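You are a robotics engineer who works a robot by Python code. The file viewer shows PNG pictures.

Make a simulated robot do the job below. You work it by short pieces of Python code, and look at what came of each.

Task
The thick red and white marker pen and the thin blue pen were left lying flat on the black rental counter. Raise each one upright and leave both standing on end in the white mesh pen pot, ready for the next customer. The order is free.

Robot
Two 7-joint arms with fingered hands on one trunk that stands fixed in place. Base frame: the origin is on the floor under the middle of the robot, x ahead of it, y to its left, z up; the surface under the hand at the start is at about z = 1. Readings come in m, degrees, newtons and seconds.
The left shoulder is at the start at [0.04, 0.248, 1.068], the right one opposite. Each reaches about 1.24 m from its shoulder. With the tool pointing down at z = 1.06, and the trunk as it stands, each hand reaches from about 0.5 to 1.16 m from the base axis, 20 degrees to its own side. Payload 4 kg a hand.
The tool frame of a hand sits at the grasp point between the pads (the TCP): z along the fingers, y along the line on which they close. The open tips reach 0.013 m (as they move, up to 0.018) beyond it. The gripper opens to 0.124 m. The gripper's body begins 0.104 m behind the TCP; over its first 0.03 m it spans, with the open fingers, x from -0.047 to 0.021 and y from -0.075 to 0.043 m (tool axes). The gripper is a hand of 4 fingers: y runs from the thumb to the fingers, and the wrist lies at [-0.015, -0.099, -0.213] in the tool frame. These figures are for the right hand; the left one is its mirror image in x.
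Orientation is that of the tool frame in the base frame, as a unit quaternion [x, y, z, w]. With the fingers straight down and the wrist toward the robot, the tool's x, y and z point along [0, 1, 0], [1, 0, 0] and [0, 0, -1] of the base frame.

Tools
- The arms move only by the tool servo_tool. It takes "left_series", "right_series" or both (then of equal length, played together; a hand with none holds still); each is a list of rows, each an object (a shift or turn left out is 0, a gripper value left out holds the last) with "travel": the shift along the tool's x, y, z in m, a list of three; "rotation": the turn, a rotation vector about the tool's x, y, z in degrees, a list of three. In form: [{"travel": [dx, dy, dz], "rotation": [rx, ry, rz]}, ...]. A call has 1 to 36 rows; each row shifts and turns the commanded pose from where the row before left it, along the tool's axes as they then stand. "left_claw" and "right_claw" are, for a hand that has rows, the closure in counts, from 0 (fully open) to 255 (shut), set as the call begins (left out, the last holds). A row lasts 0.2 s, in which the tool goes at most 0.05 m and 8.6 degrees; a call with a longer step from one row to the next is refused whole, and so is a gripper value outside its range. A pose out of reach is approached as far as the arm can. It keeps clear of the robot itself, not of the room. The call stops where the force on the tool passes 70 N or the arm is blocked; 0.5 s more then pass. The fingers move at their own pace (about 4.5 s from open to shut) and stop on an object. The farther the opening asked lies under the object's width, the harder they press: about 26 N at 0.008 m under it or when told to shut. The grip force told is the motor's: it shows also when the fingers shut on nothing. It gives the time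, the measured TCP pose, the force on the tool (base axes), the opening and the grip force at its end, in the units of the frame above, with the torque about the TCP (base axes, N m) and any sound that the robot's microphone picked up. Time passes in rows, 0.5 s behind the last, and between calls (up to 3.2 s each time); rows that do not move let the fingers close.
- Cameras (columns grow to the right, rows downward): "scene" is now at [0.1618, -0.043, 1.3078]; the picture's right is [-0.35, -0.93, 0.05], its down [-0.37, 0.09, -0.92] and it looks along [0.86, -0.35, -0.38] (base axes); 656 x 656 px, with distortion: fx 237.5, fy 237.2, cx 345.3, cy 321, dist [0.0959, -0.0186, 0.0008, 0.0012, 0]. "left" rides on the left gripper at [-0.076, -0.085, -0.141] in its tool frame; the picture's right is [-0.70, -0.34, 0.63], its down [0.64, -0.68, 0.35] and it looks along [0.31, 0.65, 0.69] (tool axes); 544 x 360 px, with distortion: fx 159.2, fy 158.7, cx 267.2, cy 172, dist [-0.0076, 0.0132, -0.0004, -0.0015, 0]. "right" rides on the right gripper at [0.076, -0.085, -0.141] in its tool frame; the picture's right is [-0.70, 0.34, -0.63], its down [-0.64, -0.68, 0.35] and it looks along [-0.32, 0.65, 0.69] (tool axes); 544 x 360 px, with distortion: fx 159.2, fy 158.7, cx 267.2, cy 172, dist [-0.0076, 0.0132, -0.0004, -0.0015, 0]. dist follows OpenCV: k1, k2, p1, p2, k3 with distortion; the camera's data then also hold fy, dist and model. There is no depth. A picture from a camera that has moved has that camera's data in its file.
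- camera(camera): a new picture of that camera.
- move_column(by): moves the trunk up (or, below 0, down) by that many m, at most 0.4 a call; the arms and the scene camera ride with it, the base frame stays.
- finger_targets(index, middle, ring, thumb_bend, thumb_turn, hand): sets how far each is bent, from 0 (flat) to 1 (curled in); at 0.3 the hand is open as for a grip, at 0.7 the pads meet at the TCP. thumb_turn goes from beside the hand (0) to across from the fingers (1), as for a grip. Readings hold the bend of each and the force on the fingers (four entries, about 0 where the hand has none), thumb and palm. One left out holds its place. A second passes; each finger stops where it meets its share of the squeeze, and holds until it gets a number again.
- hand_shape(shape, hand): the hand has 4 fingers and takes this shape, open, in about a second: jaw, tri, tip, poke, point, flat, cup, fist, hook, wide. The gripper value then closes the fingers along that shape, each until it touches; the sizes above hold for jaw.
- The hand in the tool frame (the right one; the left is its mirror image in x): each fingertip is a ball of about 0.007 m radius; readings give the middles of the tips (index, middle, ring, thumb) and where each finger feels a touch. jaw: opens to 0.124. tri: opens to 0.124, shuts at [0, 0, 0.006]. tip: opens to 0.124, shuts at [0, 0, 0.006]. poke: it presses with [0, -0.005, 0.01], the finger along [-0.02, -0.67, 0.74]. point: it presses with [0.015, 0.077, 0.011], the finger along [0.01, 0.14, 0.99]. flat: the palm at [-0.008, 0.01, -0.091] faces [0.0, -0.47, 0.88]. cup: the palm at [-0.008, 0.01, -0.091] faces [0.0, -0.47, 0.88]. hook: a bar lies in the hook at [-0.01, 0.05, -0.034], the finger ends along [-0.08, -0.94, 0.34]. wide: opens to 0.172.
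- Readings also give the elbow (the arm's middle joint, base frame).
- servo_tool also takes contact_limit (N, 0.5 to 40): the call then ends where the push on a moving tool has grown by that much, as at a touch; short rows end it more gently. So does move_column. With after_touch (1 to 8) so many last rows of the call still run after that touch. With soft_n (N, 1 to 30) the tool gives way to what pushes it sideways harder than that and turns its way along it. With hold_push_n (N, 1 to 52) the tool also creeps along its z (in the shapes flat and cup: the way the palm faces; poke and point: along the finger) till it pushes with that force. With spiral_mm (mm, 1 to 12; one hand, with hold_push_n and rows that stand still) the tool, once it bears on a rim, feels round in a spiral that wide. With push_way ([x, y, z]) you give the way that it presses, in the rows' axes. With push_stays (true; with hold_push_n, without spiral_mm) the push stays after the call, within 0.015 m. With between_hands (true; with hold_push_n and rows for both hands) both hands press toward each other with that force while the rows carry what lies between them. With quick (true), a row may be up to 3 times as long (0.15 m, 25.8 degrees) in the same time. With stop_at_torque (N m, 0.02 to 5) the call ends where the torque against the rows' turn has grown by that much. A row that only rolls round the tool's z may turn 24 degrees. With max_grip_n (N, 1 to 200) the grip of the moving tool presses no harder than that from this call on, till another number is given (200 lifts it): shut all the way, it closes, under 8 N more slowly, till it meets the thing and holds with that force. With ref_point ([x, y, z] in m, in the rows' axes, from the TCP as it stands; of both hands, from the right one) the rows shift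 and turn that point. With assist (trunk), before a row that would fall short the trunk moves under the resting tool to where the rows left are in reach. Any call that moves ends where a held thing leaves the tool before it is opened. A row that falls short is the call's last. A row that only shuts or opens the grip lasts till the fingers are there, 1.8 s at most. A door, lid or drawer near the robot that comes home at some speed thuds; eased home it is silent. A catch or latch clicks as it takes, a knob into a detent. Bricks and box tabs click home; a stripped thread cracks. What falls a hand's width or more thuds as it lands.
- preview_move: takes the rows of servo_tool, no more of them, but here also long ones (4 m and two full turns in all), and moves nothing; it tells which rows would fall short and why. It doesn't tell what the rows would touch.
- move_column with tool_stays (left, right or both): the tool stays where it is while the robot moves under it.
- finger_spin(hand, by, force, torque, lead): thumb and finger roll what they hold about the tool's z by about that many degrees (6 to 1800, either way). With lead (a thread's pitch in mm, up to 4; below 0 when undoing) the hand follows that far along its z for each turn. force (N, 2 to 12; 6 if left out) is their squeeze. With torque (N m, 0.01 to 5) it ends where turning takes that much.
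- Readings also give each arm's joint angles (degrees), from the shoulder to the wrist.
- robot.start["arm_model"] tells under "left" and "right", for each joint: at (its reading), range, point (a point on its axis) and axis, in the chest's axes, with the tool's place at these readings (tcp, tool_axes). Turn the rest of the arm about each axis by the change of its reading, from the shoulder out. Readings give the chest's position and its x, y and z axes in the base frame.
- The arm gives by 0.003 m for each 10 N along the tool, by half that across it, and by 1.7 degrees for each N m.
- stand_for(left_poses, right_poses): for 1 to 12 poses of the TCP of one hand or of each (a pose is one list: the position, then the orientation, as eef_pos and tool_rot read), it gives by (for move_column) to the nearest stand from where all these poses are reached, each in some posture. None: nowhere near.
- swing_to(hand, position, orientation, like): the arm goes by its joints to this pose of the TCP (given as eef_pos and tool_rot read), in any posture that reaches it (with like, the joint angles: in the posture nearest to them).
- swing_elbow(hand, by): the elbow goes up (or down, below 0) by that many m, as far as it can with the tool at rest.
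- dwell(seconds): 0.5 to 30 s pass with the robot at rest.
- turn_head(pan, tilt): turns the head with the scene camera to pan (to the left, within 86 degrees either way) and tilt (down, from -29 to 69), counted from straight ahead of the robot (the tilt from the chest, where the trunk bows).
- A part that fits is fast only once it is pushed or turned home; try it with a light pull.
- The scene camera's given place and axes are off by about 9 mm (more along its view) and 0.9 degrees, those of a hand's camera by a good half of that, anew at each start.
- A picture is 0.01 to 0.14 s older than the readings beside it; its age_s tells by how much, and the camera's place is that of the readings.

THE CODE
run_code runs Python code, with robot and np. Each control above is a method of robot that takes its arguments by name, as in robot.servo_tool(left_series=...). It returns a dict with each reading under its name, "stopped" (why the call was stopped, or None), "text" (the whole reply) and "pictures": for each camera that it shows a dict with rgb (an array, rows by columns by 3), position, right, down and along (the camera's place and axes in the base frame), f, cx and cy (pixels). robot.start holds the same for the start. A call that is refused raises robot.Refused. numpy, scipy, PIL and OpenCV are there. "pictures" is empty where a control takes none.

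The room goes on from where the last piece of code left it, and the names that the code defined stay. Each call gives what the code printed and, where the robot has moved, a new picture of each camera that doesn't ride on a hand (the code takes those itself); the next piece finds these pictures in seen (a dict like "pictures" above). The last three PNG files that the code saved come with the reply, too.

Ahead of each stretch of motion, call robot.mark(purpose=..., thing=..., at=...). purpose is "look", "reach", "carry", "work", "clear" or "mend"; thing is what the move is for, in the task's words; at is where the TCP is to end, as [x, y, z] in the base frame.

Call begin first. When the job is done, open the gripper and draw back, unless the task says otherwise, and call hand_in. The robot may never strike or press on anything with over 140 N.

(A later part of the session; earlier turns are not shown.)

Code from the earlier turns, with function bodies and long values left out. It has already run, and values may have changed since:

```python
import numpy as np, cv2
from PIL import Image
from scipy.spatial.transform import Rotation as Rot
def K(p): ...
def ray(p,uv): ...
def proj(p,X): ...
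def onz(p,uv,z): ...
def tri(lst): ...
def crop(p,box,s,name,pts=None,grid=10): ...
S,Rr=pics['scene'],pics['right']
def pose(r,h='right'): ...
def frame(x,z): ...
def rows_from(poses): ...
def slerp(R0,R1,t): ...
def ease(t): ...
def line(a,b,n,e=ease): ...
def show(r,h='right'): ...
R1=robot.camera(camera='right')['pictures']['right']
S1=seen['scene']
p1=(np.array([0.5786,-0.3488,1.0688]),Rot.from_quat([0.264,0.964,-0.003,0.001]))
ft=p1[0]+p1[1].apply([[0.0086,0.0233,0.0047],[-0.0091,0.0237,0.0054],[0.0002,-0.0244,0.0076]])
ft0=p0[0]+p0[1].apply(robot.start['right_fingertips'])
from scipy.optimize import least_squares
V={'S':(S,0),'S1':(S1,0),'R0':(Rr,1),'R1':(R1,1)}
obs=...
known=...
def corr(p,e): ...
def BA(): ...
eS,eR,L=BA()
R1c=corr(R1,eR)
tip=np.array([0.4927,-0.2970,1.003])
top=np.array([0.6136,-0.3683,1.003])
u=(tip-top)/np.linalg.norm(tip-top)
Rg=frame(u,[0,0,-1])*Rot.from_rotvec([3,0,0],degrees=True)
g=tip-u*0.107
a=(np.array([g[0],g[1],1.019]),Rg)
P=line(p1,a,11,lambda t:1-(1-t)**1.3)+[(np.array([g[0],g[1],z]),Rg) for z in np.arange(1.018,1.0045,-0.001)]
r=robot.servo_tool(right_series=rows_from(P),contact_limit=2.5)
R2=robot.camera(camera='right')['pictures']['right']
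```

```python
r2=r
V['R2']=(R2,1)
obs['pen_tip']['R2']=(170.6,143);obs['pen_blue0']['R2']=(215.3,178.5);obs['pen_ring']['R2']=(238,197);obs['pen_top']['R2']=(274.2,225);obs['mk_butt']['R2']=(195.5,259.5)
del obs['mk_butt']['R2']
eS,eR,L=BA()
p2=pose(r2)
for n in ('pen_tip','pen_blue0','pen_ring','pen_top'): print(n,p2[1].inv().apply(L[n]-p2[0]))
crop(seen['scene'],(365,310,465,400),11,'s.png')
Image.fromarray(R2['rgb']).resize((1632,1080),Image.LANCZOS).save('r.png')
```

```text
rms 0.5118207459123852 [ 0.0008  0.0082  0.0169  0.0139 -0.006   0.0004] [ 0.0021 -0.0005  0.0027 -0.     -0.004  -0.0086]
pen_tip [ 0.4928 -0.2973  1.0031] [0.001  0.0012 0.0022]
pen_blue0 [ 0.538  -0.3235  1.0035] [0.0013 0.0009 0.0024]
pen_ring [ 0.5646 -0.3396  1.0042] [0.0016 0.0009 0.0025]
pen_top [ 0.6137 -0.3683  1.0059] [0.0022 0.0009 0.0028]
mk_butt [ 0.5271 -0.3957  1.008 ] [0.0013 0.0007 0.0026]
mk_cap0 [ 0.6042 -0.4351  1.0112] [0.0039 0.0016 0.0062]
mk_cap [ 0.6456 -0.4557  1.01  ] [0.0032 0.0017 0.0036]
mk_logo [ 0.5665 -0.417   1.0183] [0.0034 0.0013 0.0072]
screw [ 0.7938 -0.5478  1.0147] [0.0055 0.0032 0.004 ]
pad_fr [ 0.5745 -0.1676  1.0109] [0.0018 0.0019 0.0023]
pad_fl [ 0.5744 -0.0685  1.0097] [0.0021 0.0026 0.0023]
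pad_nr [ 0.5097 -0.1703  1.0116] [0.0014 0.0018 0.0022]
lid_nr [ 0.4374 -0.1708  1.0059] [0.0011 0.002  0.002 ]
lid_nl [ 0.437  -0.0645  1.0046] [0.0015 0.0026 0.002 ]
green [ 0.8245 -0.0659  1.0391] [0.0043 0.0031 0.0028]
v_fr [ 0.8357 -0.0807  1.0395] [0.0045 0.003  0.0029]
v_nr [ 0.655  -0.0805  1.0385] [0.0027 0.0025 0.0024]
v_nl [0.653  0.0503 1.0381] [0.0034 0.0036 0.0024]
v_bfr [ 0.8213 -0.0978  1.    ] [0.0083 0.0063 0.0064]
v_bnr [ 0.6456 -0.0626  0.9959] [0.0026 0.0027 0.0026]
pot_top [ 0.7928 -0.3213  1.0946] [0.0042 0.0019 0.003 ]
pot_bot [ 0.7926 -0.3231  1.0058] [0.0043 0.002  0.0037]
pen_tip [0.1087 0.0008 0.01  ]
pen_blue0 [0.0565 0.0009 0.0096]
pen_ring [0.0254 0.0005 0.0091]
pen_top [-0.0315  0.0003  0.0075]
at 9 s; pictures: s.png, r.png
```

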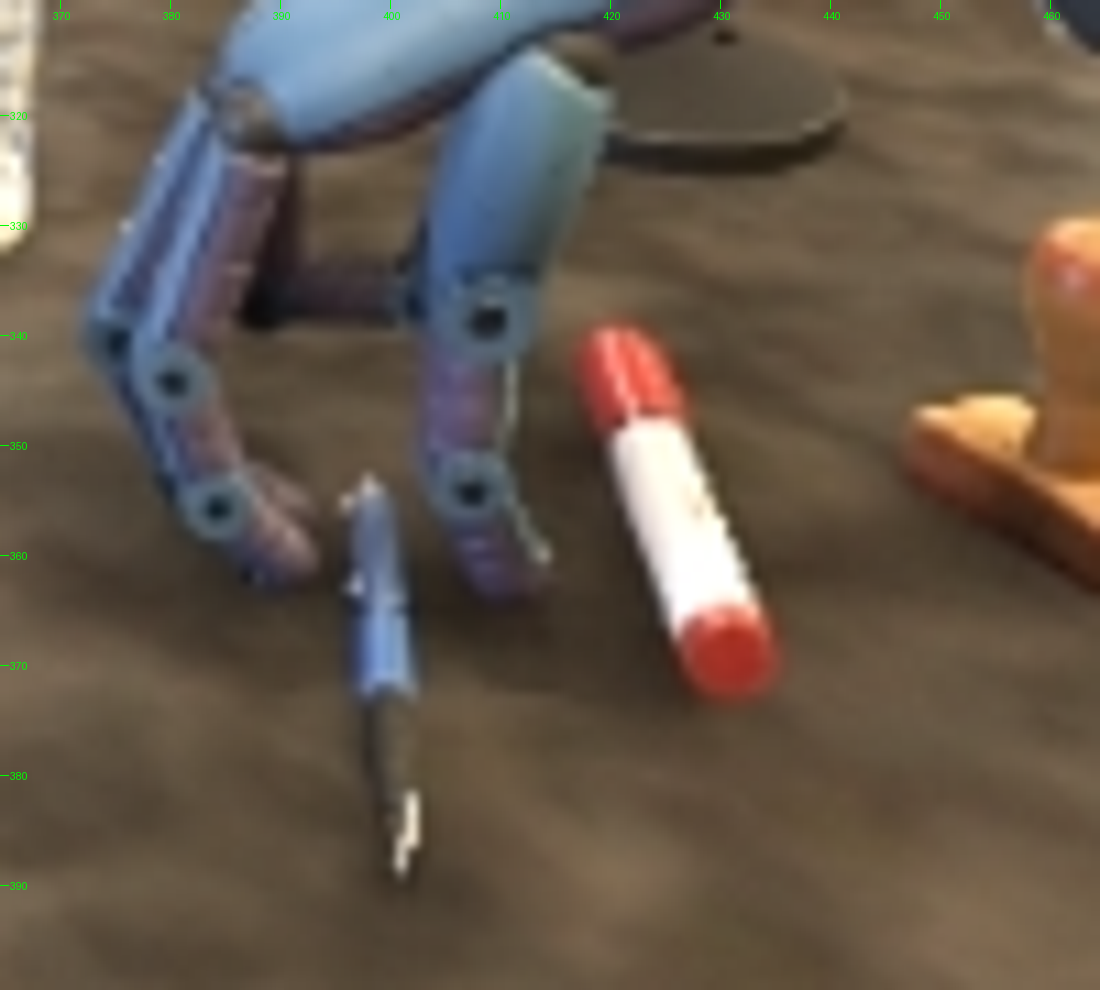

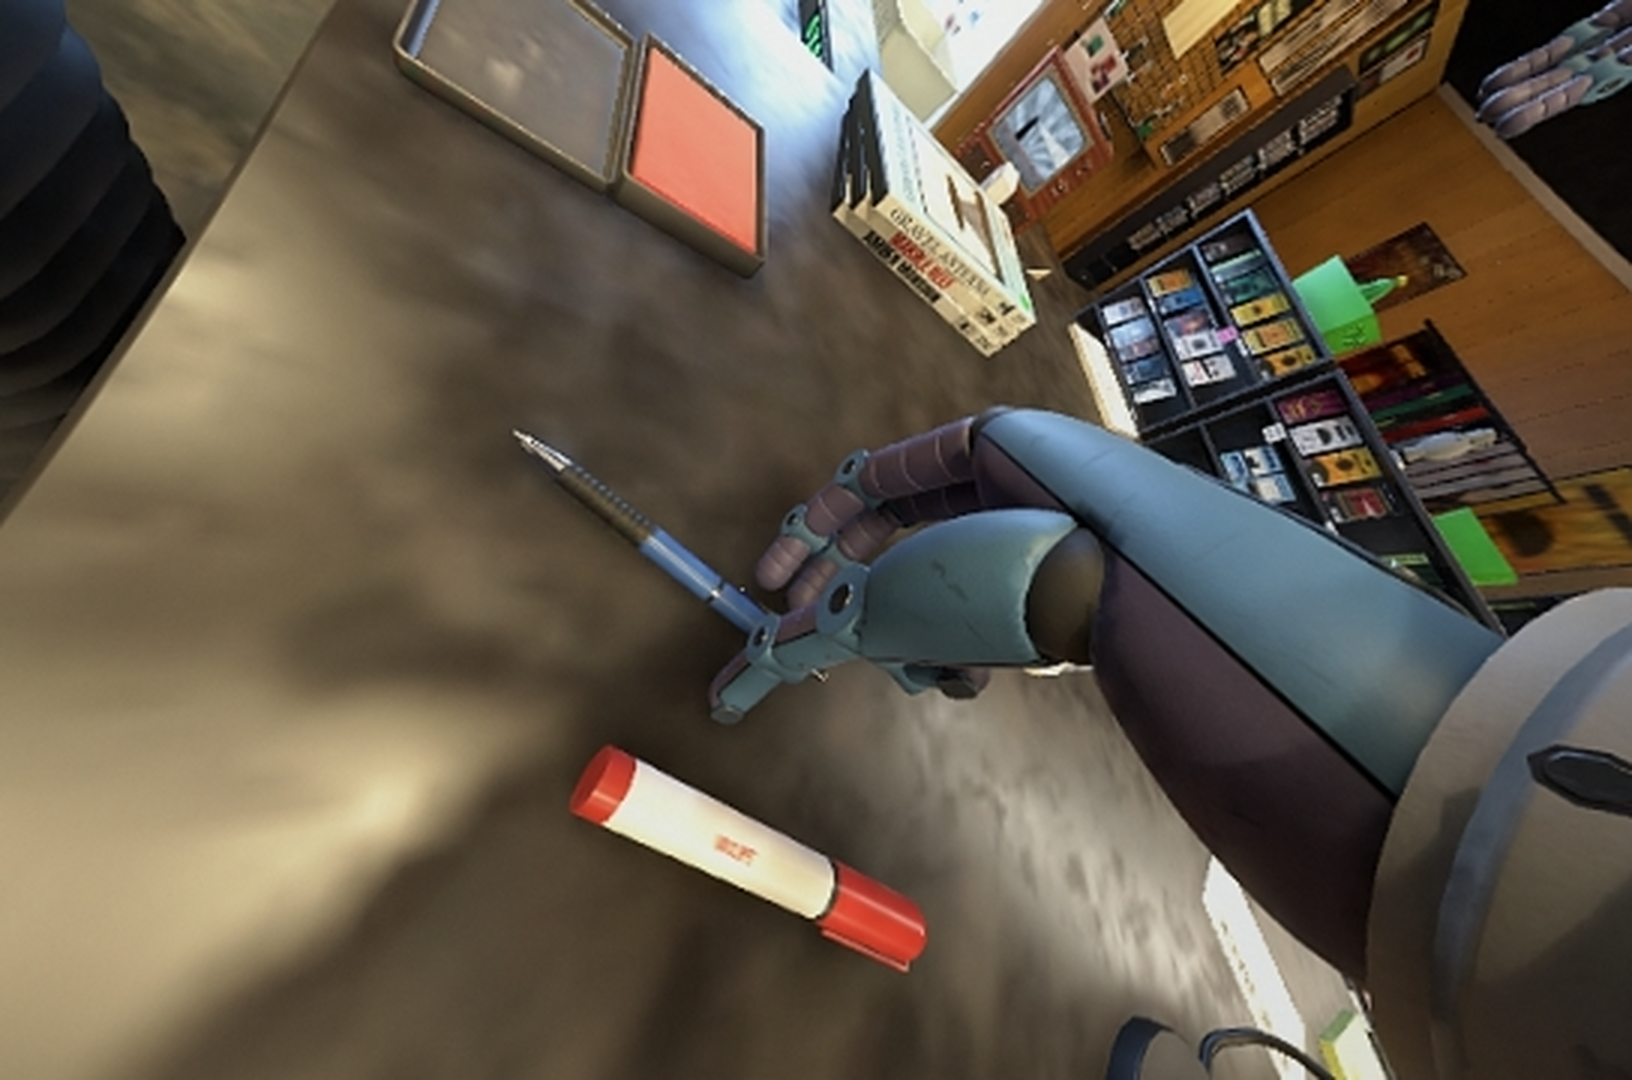

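```python
rows=[{'travel':[0,0,0.0002]} for _ in range(4)]+[{'travel':[0,0,0]} for _ in range(3)]
r=robot.servo_tool(right_series=rows,right_claw=255,max_grip_n=10); show(r)
R3=robot.camera(camera='right')['pictures']['right']
crop(R3,(140,120,320,250),7,'r.png')
crop(robot.camera(camera='scene')['pictures']['scene'],(365,310,465,400),11,'s.png')
```

```text
stopped None t 11.8
  eef_pos [0.5865, -0.3523, 1.0134]
  tool_rot [0.261, 0.965, -0.022, -0.005]
  force [0.2, 1.0, 2.4]
  ft_torque [0.0, -0.01, 0.02]
  opening 0.005
  grip_force 9.7
  bend [0.7, 0.7, 1.0, 0.68, 1.0]
  finger forces [5.0, 5.3, 0.1, 0.0, 7.9, 0.1]
  fingertips [[0.0095, 0.0082, 0.0039], [-0.0084, 0.0066, 0.0036], [-0.0255, -0.0061, -0.0793], [-0.0002, -0.0113, 0.0073]]
  joint angles [-13.9, 114.4, 31.0, 120.0, 126.3, -52.3, -25.2]
  elbow [0.1592, -0.7164, 1.2699]
right_mean force: [1.03, 0.71, 2.52]
right_shape: tri
right_touch: [[0.0097, 0.0028, 0.0053], [-0.0091, 0.0028, 0.0055], -, [0.0006, -0.0061, 0.008]]
right joints allow a turn about the tool's z of: [190.0, -160.0]
trunk travel left (down, up): [-0.231, 0.247]
chest position: [0.006, -0.0031, 1.0721]
at 12 s; pictures: scene, r.png, s.png
```

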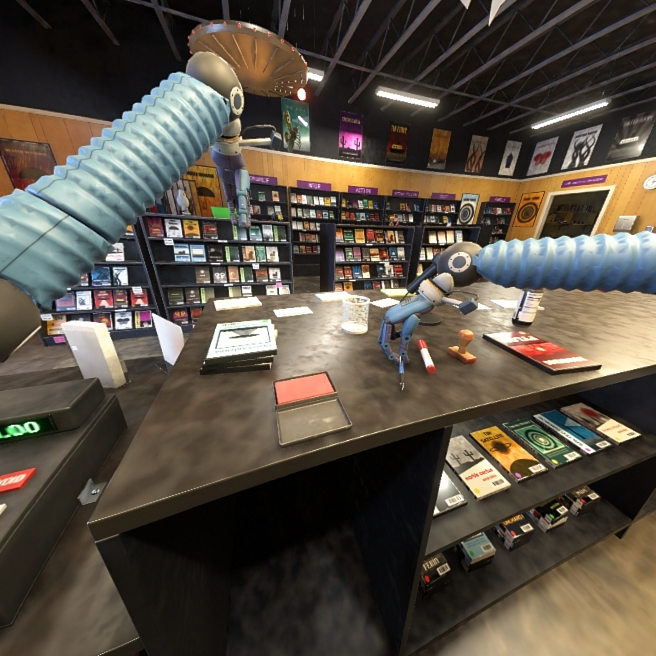

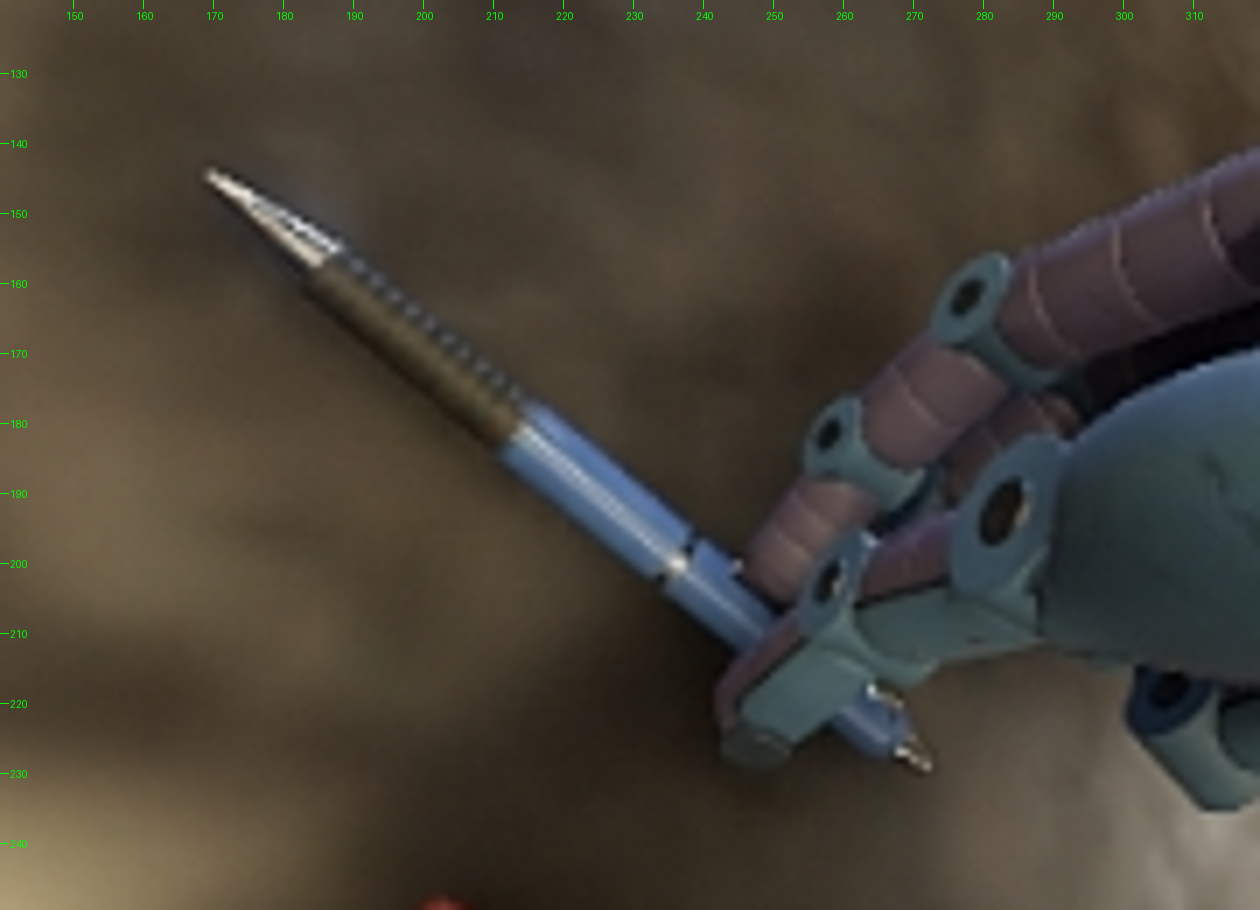

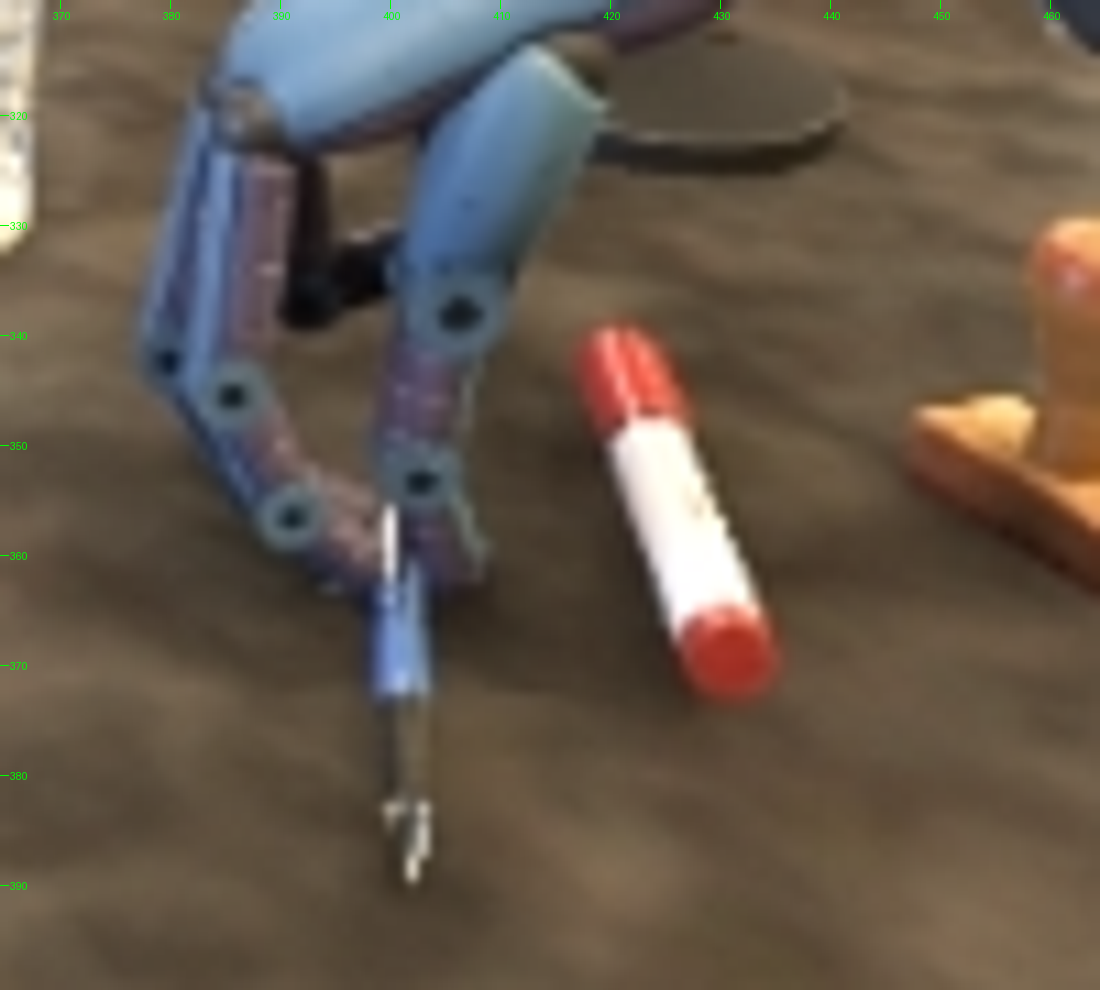

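```python
pot=np.array([0.793,-0.322,1.0])
def upright(az,tilt):
    f=np.array([np.cos(np.radians(az)),np.sin(np.radians(az)),0]); t=np.radians(tilt)
    return frame([0,0,-1],f*np.cos(t)-np.array([0,0,1])*np.sin(t)),f,np.array([-f[1],f[0],0])
Ru,fw,lf=upright(-28,12)
tip_t=np.array([0.109,-0.001,0.009])
tgt=pot+lf*0.008+[0,0,0.125]-Ru.apply(tip_t)
def bez(c,t):
    c=[np.array(x,float) for x in c]
    while len(c)>1: c=[a+(b-a)*t for a,b in zip(c[:-1],c[1:])]
    return c[0]
def carry(a,b,n):
    c=[a[0],a[0]+[0,0,0.14],np.array([*(a[0][:2]*.55+b[0][:2]*.45),b[0][2]+0.025]),b[0]]
    return [(bez(c,ease(i/n)),slerp(a[1],b[1],ease((i/n-.14)/.8))) for i in range(n+1)]
P=carry(pose(r),(tgt,Ru),24)
for p,R in P[::2]: print(p,p+R.apply(tip_t),p+R.apply([-.015,-.099,-.213]))
rows=rows_from(P)
print(max(np.linalg.norm(x['travel']) for x in rows),max(np.linalg.norm(x['rotation']) for x in rows))
pv=robot.preview_move(right_series=rows)['text'];print(pv)
if pv.startswith('every row'):
    robot.mark(purpose='carry',thing='thin blue pen',at=[float(tgt[0]),float(tgt[1]),1.117])
    r=robot.servo_tool(right_series=rows); show(r)
    R4=robot.camera(camera='right')['pictures']['right']; S4=robot.camera(camera='scene')['pictures']['scene']; r4=r
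    Image.fromarray(R4['rgb']).resize((1632,1080),Image.LANCZOS).save('r.png')
    crop(S4,(300,200,440,350),8,'s.png')
```

```text
[ 0.5865 -0.3523  1.0134] [ 0.4917 -0.2986  1.0043] [ 0.5541 -0.4368  1.2307]
[ 0.5866 -0.3523  1.0216] [ 0.4918 -0.2986  1.0125] [ 0.5542 -0.4368  1.2389]
[ 0.5881 -0.3521  1.0439] [ 0.4933 -0.2984  1.0343] [ 0.5549 -0.4361  1.2612]
[ 0.5936 -0.3513  1.0761] [ 0.4993 -0.2983  1.0594] [ 0.5479 -0.4289  1.2936]
[ 0.6054 -0.3496  1.1136] [ 0.5136 -0.2986  1.083 ] [ 0.5352 -0.4145  1.3287]
[ 0.6249 -0.3468  1.1515] [ 0.5389 -0.2998  1.103 ] [ 0.5224 -0.3953  1.3577]
[ 0.652  -0.343   1.1853] [ 0.576  -0.3022  1.1181] [ 0.5142 -0.3741  1.3736]
[ 0.6847 -0.3383  1.2115] [ 0.6226 -0.3056  1.1277] [ 0.5142 -0.3538  1.3731]
[ 0.7199 -0.3333  1.2284] [ 0.6737 -0.3096  1.1321] [ 0.5234 -0.3369  1.3578]
[ 0.7539 -0.3285  1.236 ] [ 0.723  -0.3131  1.1323] [ 0.5398 -0.3245  1.3336]
[ 0.7826 -0.3244  1.2369] [ 0.7636 -0.3154  1.1296] [ 0.5588 -0.3168  1.3094]
[ 0.8023 -0.3216  1.2348] [ 0.7892 -0.3158  1.1264] [ 0.5747 -0.3127  1.2945]
[ 0.8095 -0.3206  1.2335] [ 0.7968 -0.3149  1.125 ] [ 0.5818 -0.3116  1.2924]
0.0218211652019304 6.075011826710531
every row is in reach
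right fingertips at the last pose, as now bent (base frame): [[0.814, -0.314, 1.223], [0.817, -0.317, 1.241], [0.743, -0.292, 1.274], [0.81, -0.333, 1.232]]
stopped stopped in row 13 (right hand): the held thing left the tool; the commanded pose is now the measured one t 14.7
  eef_pos [0.6584, -0.3401, 1.1935]
  tool_rot [0.242, 0.919, -0.09, 0.298]
  force [-0.4, 0.6, -0.8]
  ft_torque [-0.03, 0.01, -0.04]
  opening 0.0
  grip_force 9.8
  bend [0.71, 0.71, 1.0, 0.72, 1.0]
  finger forces [0.1, 0.0, 0.0, 0.1, 0.1, 0.0]
  fingertips [[0.0073, 0.004, 0.0055], [-0.0088, 0.0017, 0.0038], [-0.0255, -0.0061, -0.0793], [0.0, -0.0062, 0.0068]]
  joint angles [-3.4, 124.3, 34.6, 118.7, 105.2, -44.8, -20.5]
  elbow [0.1328, -0.6666, 1.3647]
right_shape: tri
right joints allow a turn about the tool's z of: [170.0, -170.0]
trunk travel left (down, up): [-0.231, 0.247]
chest position: [0.0057, -0.0041, 1.0709]
stopped in row 13 (right hand): the held thing left the tool; the commanded pose is now the measured one
at 15 s; pictures: scene, r.png, s.png
```

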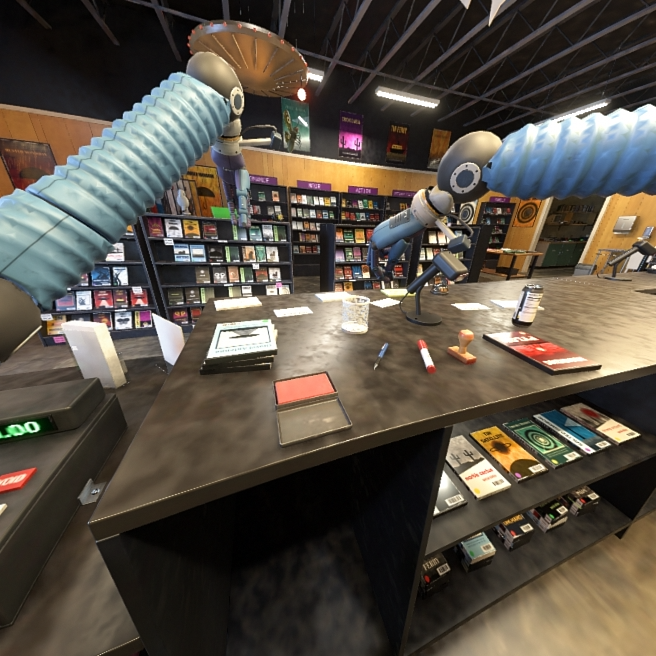

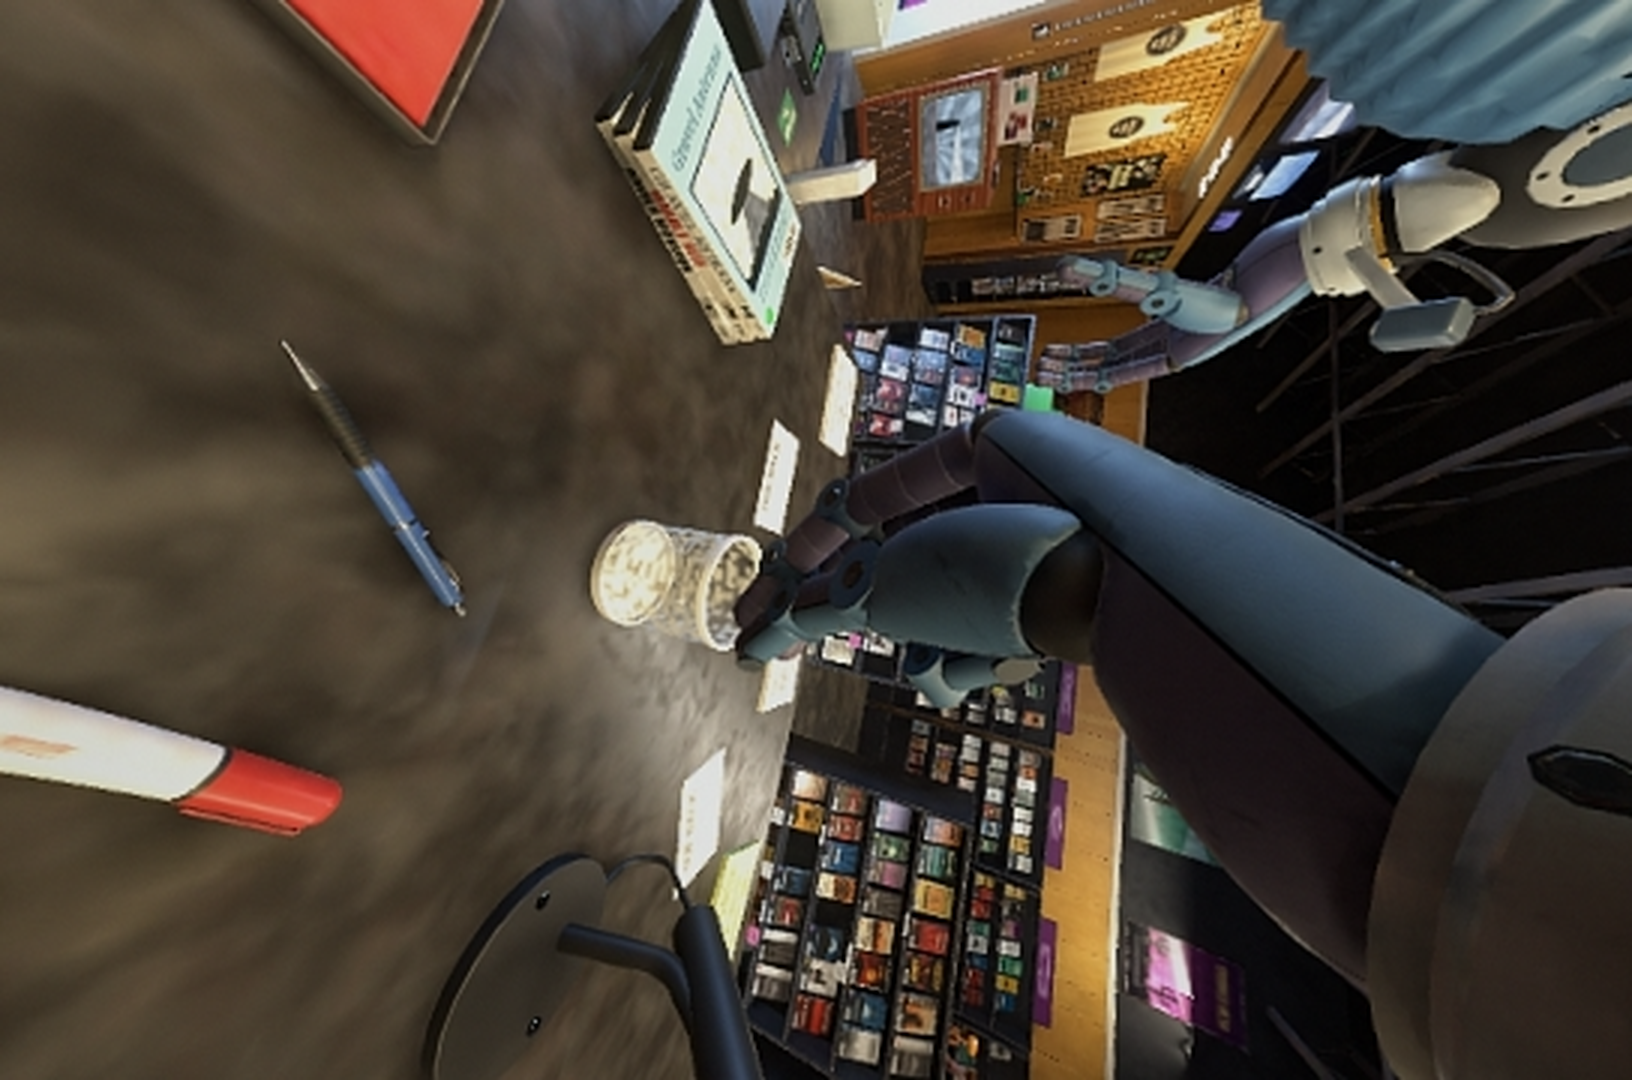

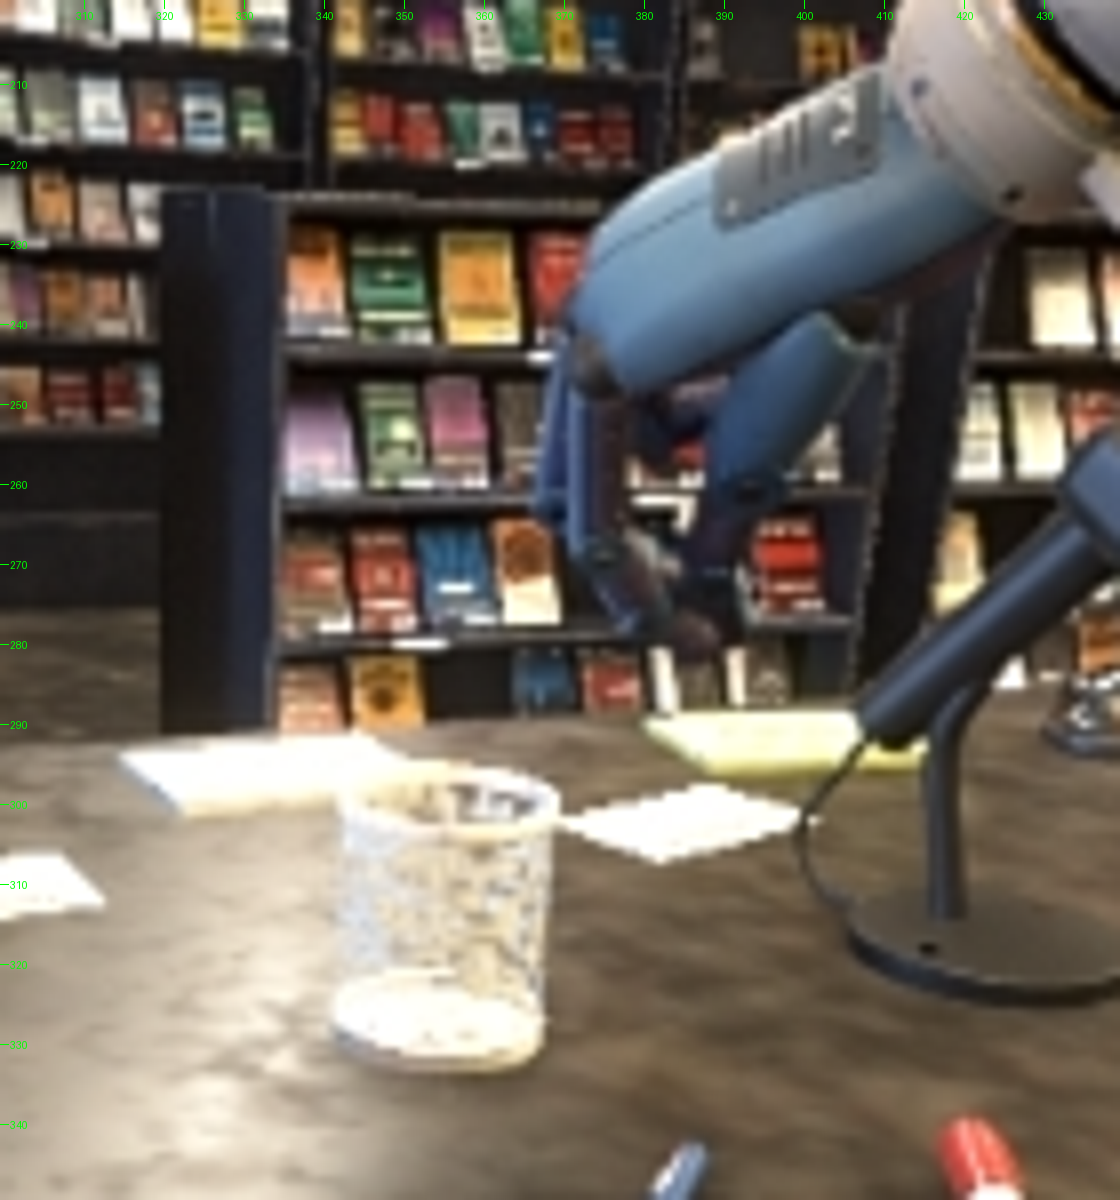

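```python
R4=robot.camera(camera='right')['pictures']['right']; S4=robot.camera(camera='scene')['pictures']['scene']
crop(R4,(80,105,170,215),10,'a.png')
crop(S4,(360,330,405,380),20,'b.png')
crop(R4,(185,160,265,230),14,'c.png')
```

```text
at 15 s; pictures: a.png, b.png, c.png
```

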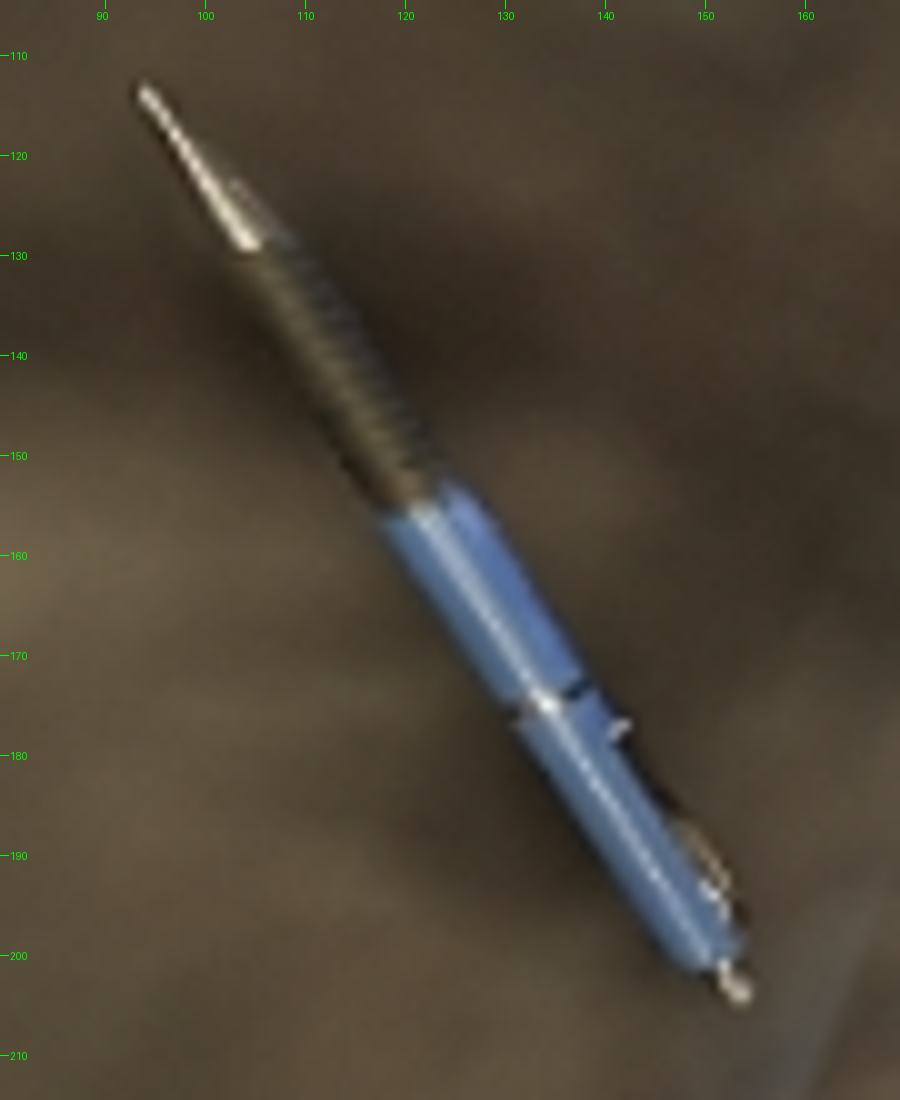

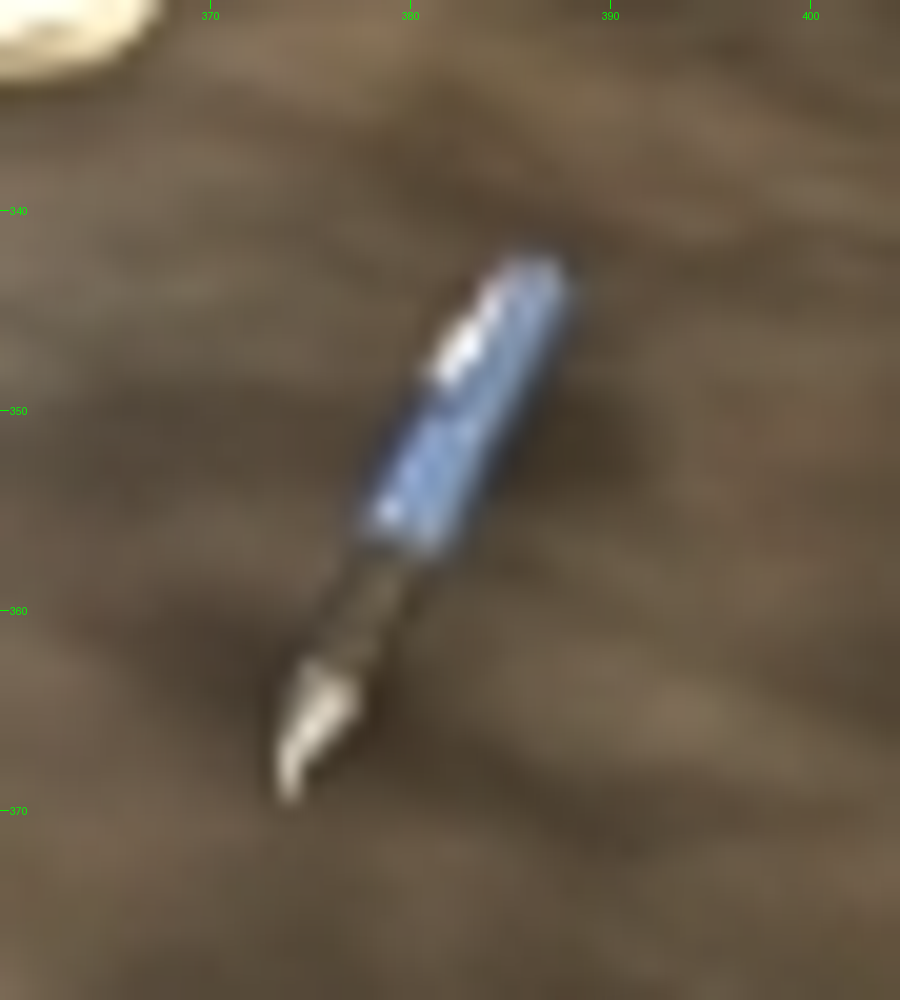

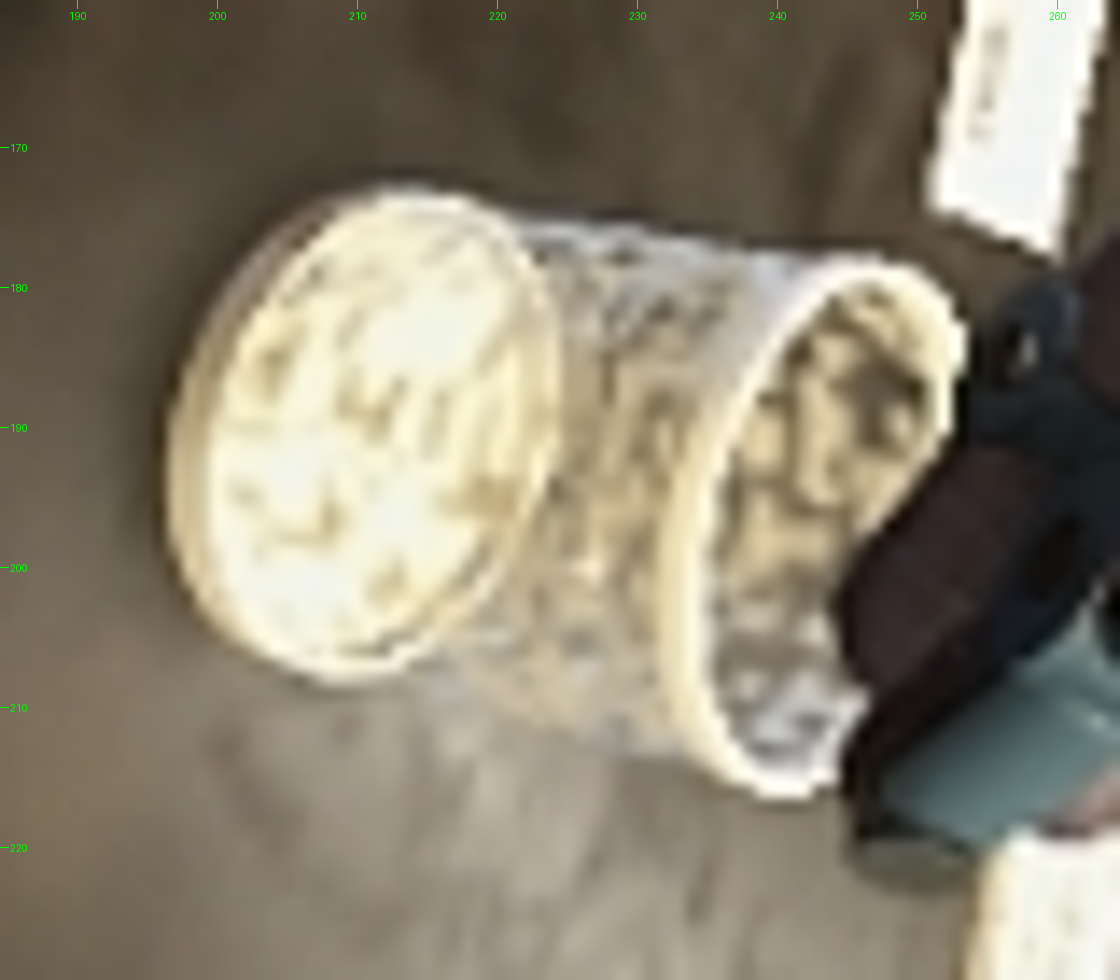

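```python
V['R4']=(R4,1);V['S4']=(S4,0)
obs['n_tip']={'R4':(93.5,112.8),'S4':(373.7,369.5)}
obs['n_blue0']={'R4':(121.8,154.2),'S4':(379.3,357.6)}
obs['n_ring']={'R4':(134.2,174.2),'S4':(382.3,351.7)}
obs['n_top']={'R4':(153.8,204.5),'S4':(386.7,342.6)}
obs['pot_bot']['R4']=(210.4,190.5); obs['pot_top']['R4']=(243.3,197.3)
obs['green']['R4']=(256,104.7); obs['screw']['R4']=(180.7,300); obs['pad_fr']['R4']=(140.5,42.5)
eS,eR,L=BA()
R4c=corr(R4,eR);S4c=corr(S4,eS)
for n in ('n_tip','n_blue0','n_ring','n_top'): print(n,onz(R4c,obs[n]['R4'],1.0048),onz(S4c,obs[n]['S4'],1.0048))
th=np.linspace(0,2*np.pi,40)
def circ(c,rad): return np.array(c)+rad*np.stack([np.cos(th),np.sin(th),0*th],1)
c=L['pot_top']; pts=np.vstack([circ(c,.039),circ([c[0],c[1],1.0],.04)])
crop(R4,(185,160,265,230),14,'c.png',pts=proj(R4c,pts)); crop(S4,(330,280,380,345),16,'s.png',pts=proj(S4c,pts))
print('post',tri([(S4c,(417.5,314)),(R4c,(188,312))]),'screw2',tri([(S4c,(430,313)),(R4c,(177.6,341.3))]),'handle end',tri([(S4c,(409,291)),(R4c,(232,306))]))
```

```text
rms 0.6166998680945056 [ 0.0006  0.007   0.0167  0.0152 -0.0064  0.0055] [ 0.0034 -0.0012  0.0006  0.     -0.0027 -0.0063]
pen_tip [ 0.493  -0.2965  1.0044] [0.001  0.0011 0.0022]
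pen_blue0 [ 0.5387 -0.3229  1.0045] [0.0013 0.0009 0.0024]
pen_ring [ 0.5656 -0.3391  1.0049] [0.0016 0.0008 0.0025]
pen_top [ 0.6153 -0.3683  1.0064] [0.0023 0.0008 0.0028]
mk_butt [ 0.5275 -0.3958  1.0086] [0.0015 0.0007 0.0028]
mk_cap0 [ 0.6044 -0.4355  1.0129] [0.004  0.0015 0.0063]
mk_cap [ 0.6474 -0.4567  1.0101] [0.003  0.0015 0.0034]
mk_logo [ 0.5664 -0.4172  1.0206] [0.0034 0.0012 0.007 ]
screw [ 0.7988 -0.5509  1.0139] [0.0054 0.0034 0.0042]
pad_fr [ 0.577  -0.1664  1.0126] [0.0016 0.0018 0.0023]
pad_fl [ 0.575  -0.0677  1.0123] [0.002  0.0025 0.0022]
pad_nr [ 0.5105 -0.1695  1.0136] [0.0014 0.0018 0.0022]
lid_nr [ 0.4375 -0.1697  1.0081] [0.0009 0.002  0.002 ]
lid_nl [ 0.4373 -0.0636  1.0073] [0.0011 0.0026 0.0019]
green [ 0.8266 -0.0656  1.0418] [0.0042 0.0028 0.0027]
v_fr [ 0.8373 -0.0805  1.0421] [0.0046 0.0027 0.0029]
v_nr [ 0.6563 -0.08    1.0409] [0.0027 0.0024 0.0024]
v_nl [0.654  0.0508 1.0412] [0.0032 0.0034 0.0024]
v_bfr [ 0.8233 -0.0972  1.0022] [0.0084 0.0062 0.0065]
v_bnr [ 0.647  -0.062   0.9982] [0.0025 0.0026 0.0026]
pot_top [ 0.7952 -0.323   1.0955] [0.0044 0.0016 0.0027]
pot_bot [ 0.795  -0.3244  1.0063] [0.0043 0.0015 0.0037]
n_tip [ 0.5733 -0.2763  1.0023] [0.0015 0.0012 0.003 ]
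n_blue0 [ 0.6119 -0.3115  1.0048] [0.002  0.001  0.0032]
n_ring [ 0.6345 -0.3328  1.0053] [0.0022 0.001  0.0032]
n_top [ 0.6795 -0.3719  1.0034] [0.003  0.0012 0.0036]
n_tip [ 0.5727 -0.2766  1.0048] [ 0.5683 -0.2755  1.0048]
n_blue0 [ 0.6121 -0.3113  1.0048] [ 0.6106 -0.3121  1.0048]
n_ring [ 0.635  -0.3326  1.0048] [ 0.6346 -0.3335  1.0048]
n_top [ 0.6786 -0.3717  1.0048] [ 0.6769 -0.3704  1.0048]
post (array([ 0.8379, -0.5885,  1.0115]), [0.0010854442057687845, 0.0010854442057689285]) screw2 (array([ 0.8276, -0.6328,  1.0154]), [0.0005564624068606134, 0.0005564624068606612]) handle end (array([ 0.8859, -0.57  ,  1.0867]), [0.0016970438235929663, 0.0016970438235926514])
at 15 s; pictures: c.png, s.png
```

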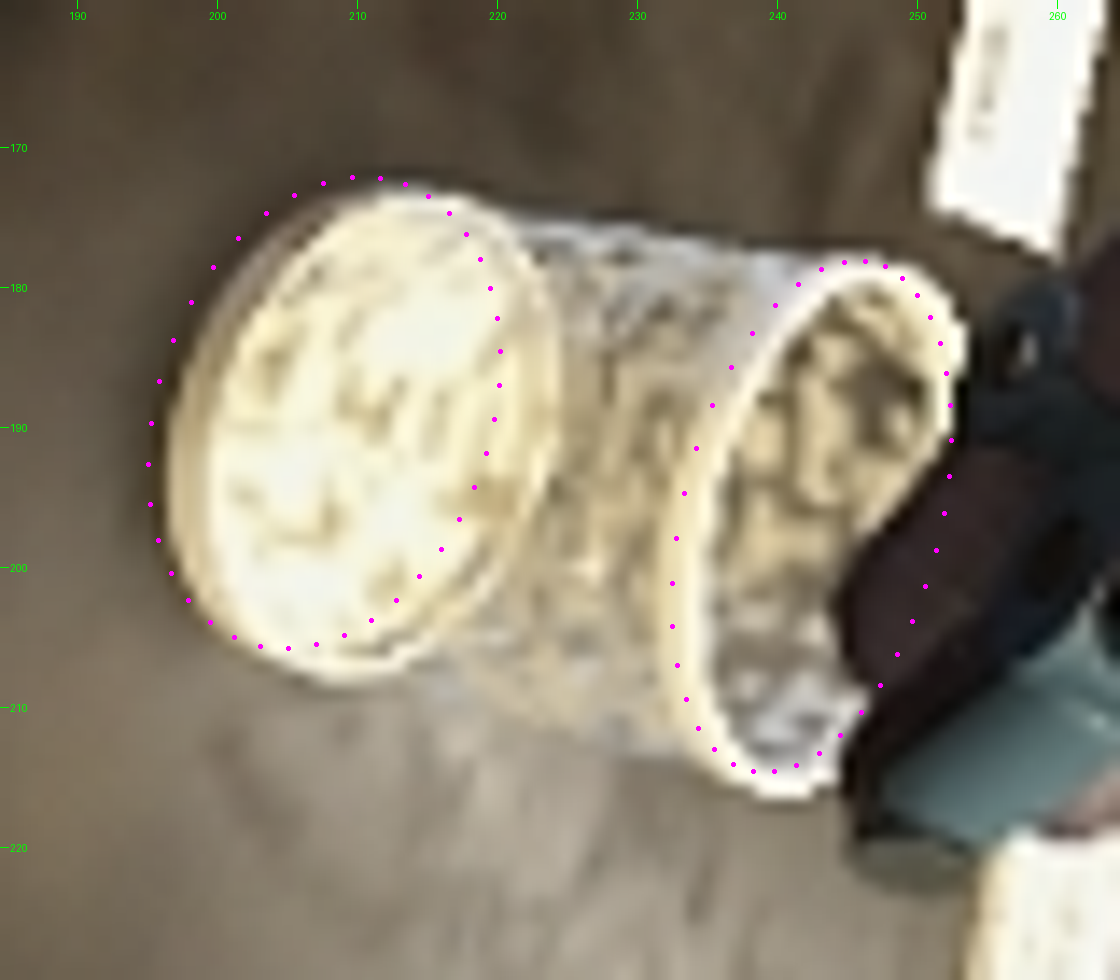

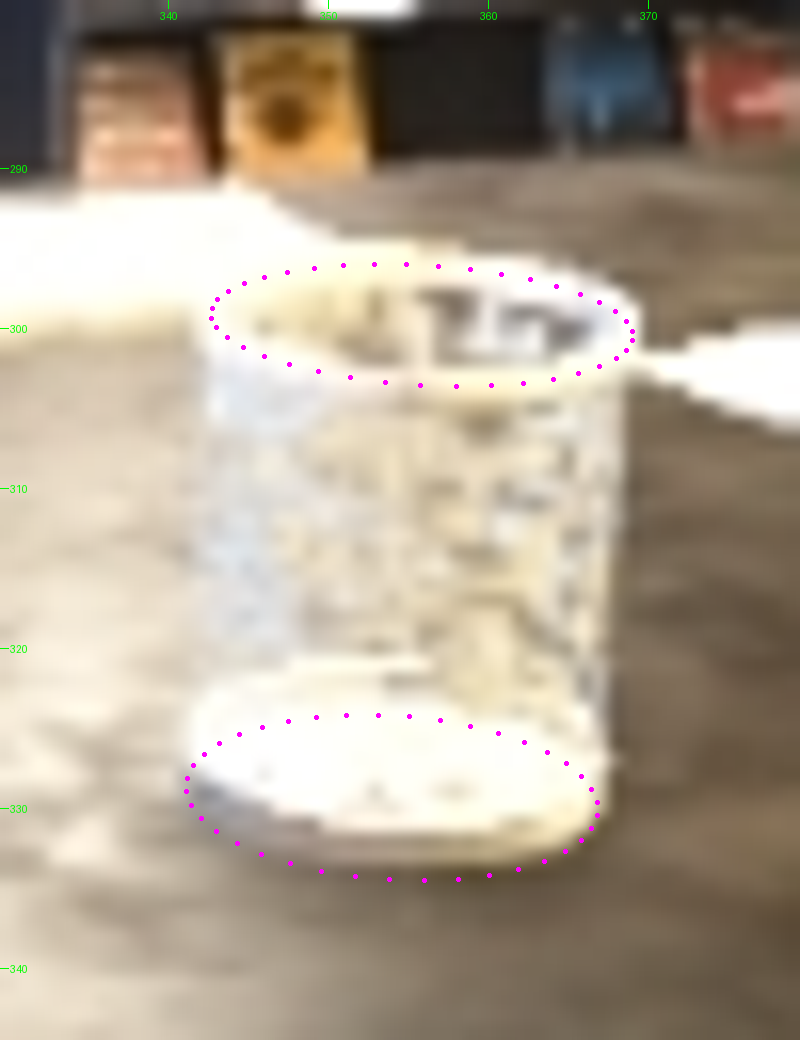

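```python
tip=np.array([0.5725,-0.2762,1.0048]);top=np.array([0.6788,-0.3716,1.0048]);u=(tip-top)/np.linalg.norm(tip-top)
R0g=frame(u,[0,0,-1]); nrm=R0g.apply([0,1,0])
Rg=R0g*Rot.from_rotvec([10,0,0],degrees=True)
g=tip-u*0.102+nrm*0.0022
a=pose(r4); b=(np.array([g[0],g[1],1.028]),Rg)
n=15
c=[a[0],np.array([g[0]-0.005,g[1],1.14]),np.array([g[0],g[1],1.08]),b[0]]
P=[(bez(c,ease(i/n)),slerp(a[1],b[1],ease(i/n/.7))) for i in range(n+1)]
rows=rows_from(P)
print(max(np.linalg.norm(x['travel']) for x in rows),max(np.linalg.norm(x['rotation']) for x in rows))
robot.mark(purpose='mend',thing='thin blue pen',at=[float(g[0]),float(g[1]),1.012])
r=robot.servo_tool(right_series=rows,right_claw=208); show(r); r5=r
R5=robot.camera(camera='right')['pictures']['right']; S5=robot.camera(camera='scene')['pictures']['scene']
p5=pose(r); ft5=p5[0]+p5[1].apply(r['right_fingertips'])
crop(R5,(140,120,320,250),7,'r.png',pts=proj(corr(R5,eR),np.vstack([ft5,tip,top])))
crop(S5,(355,305,425,380),14,'s.png',pts=proj(corr(S5,eS),np.vstack([ft5,tip,top])))
print(g,ft5)
```

```text
0.01688710600161307 5.707555895319803
stopped None t 18.0
  eef_pos [0.6501, -0.3472, 1.0297]
  tool_rot [0.357, 0.93, -0.081, -0.03]
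  force [0.3, -0.5, -0.5]
  ft_torque [-0.04, 0.01, 0.02]
  opening 0.0229
  grip_force 0.0
  bend [0.63, 0.63, 0.95, 0.63, 1.0]
  finger forces [0.2, 0.0, 0.0, 0.0, 0.1, 0.0]
  fingertips [[0.0093, 0.0178, 0.0036], [-0.0086, 0.0175, 0.0053], [-0.0236, -0.0107, -0.0668], [0.0006, -0.0187, 0.0068]]
  joint angles [-19.0, 126.1, 32.3, 111.6, 125.4, -51.9, -13.5]
  elbow [0.216, -0.6577, 1.3383]
right_shape: tri
right joints allow a turn about the tool's z of: [170.0, -150.0]
trunk travel left (down, up): [-0.231, 0.247]
chest position: [0.006, -0.0042, 1.0711]
[ 0.6499 -0.3427  1.0048] [[ 0.6545 -0.3284  1.0231]
 [ 0.6674 -0.3408  1.0215]
 [ 0.6682 -0.3622  1.0974]
 [ 0.6366 -0.3614  1.0262]]
at 18 s; pictures: scene, r.png, s.png
```

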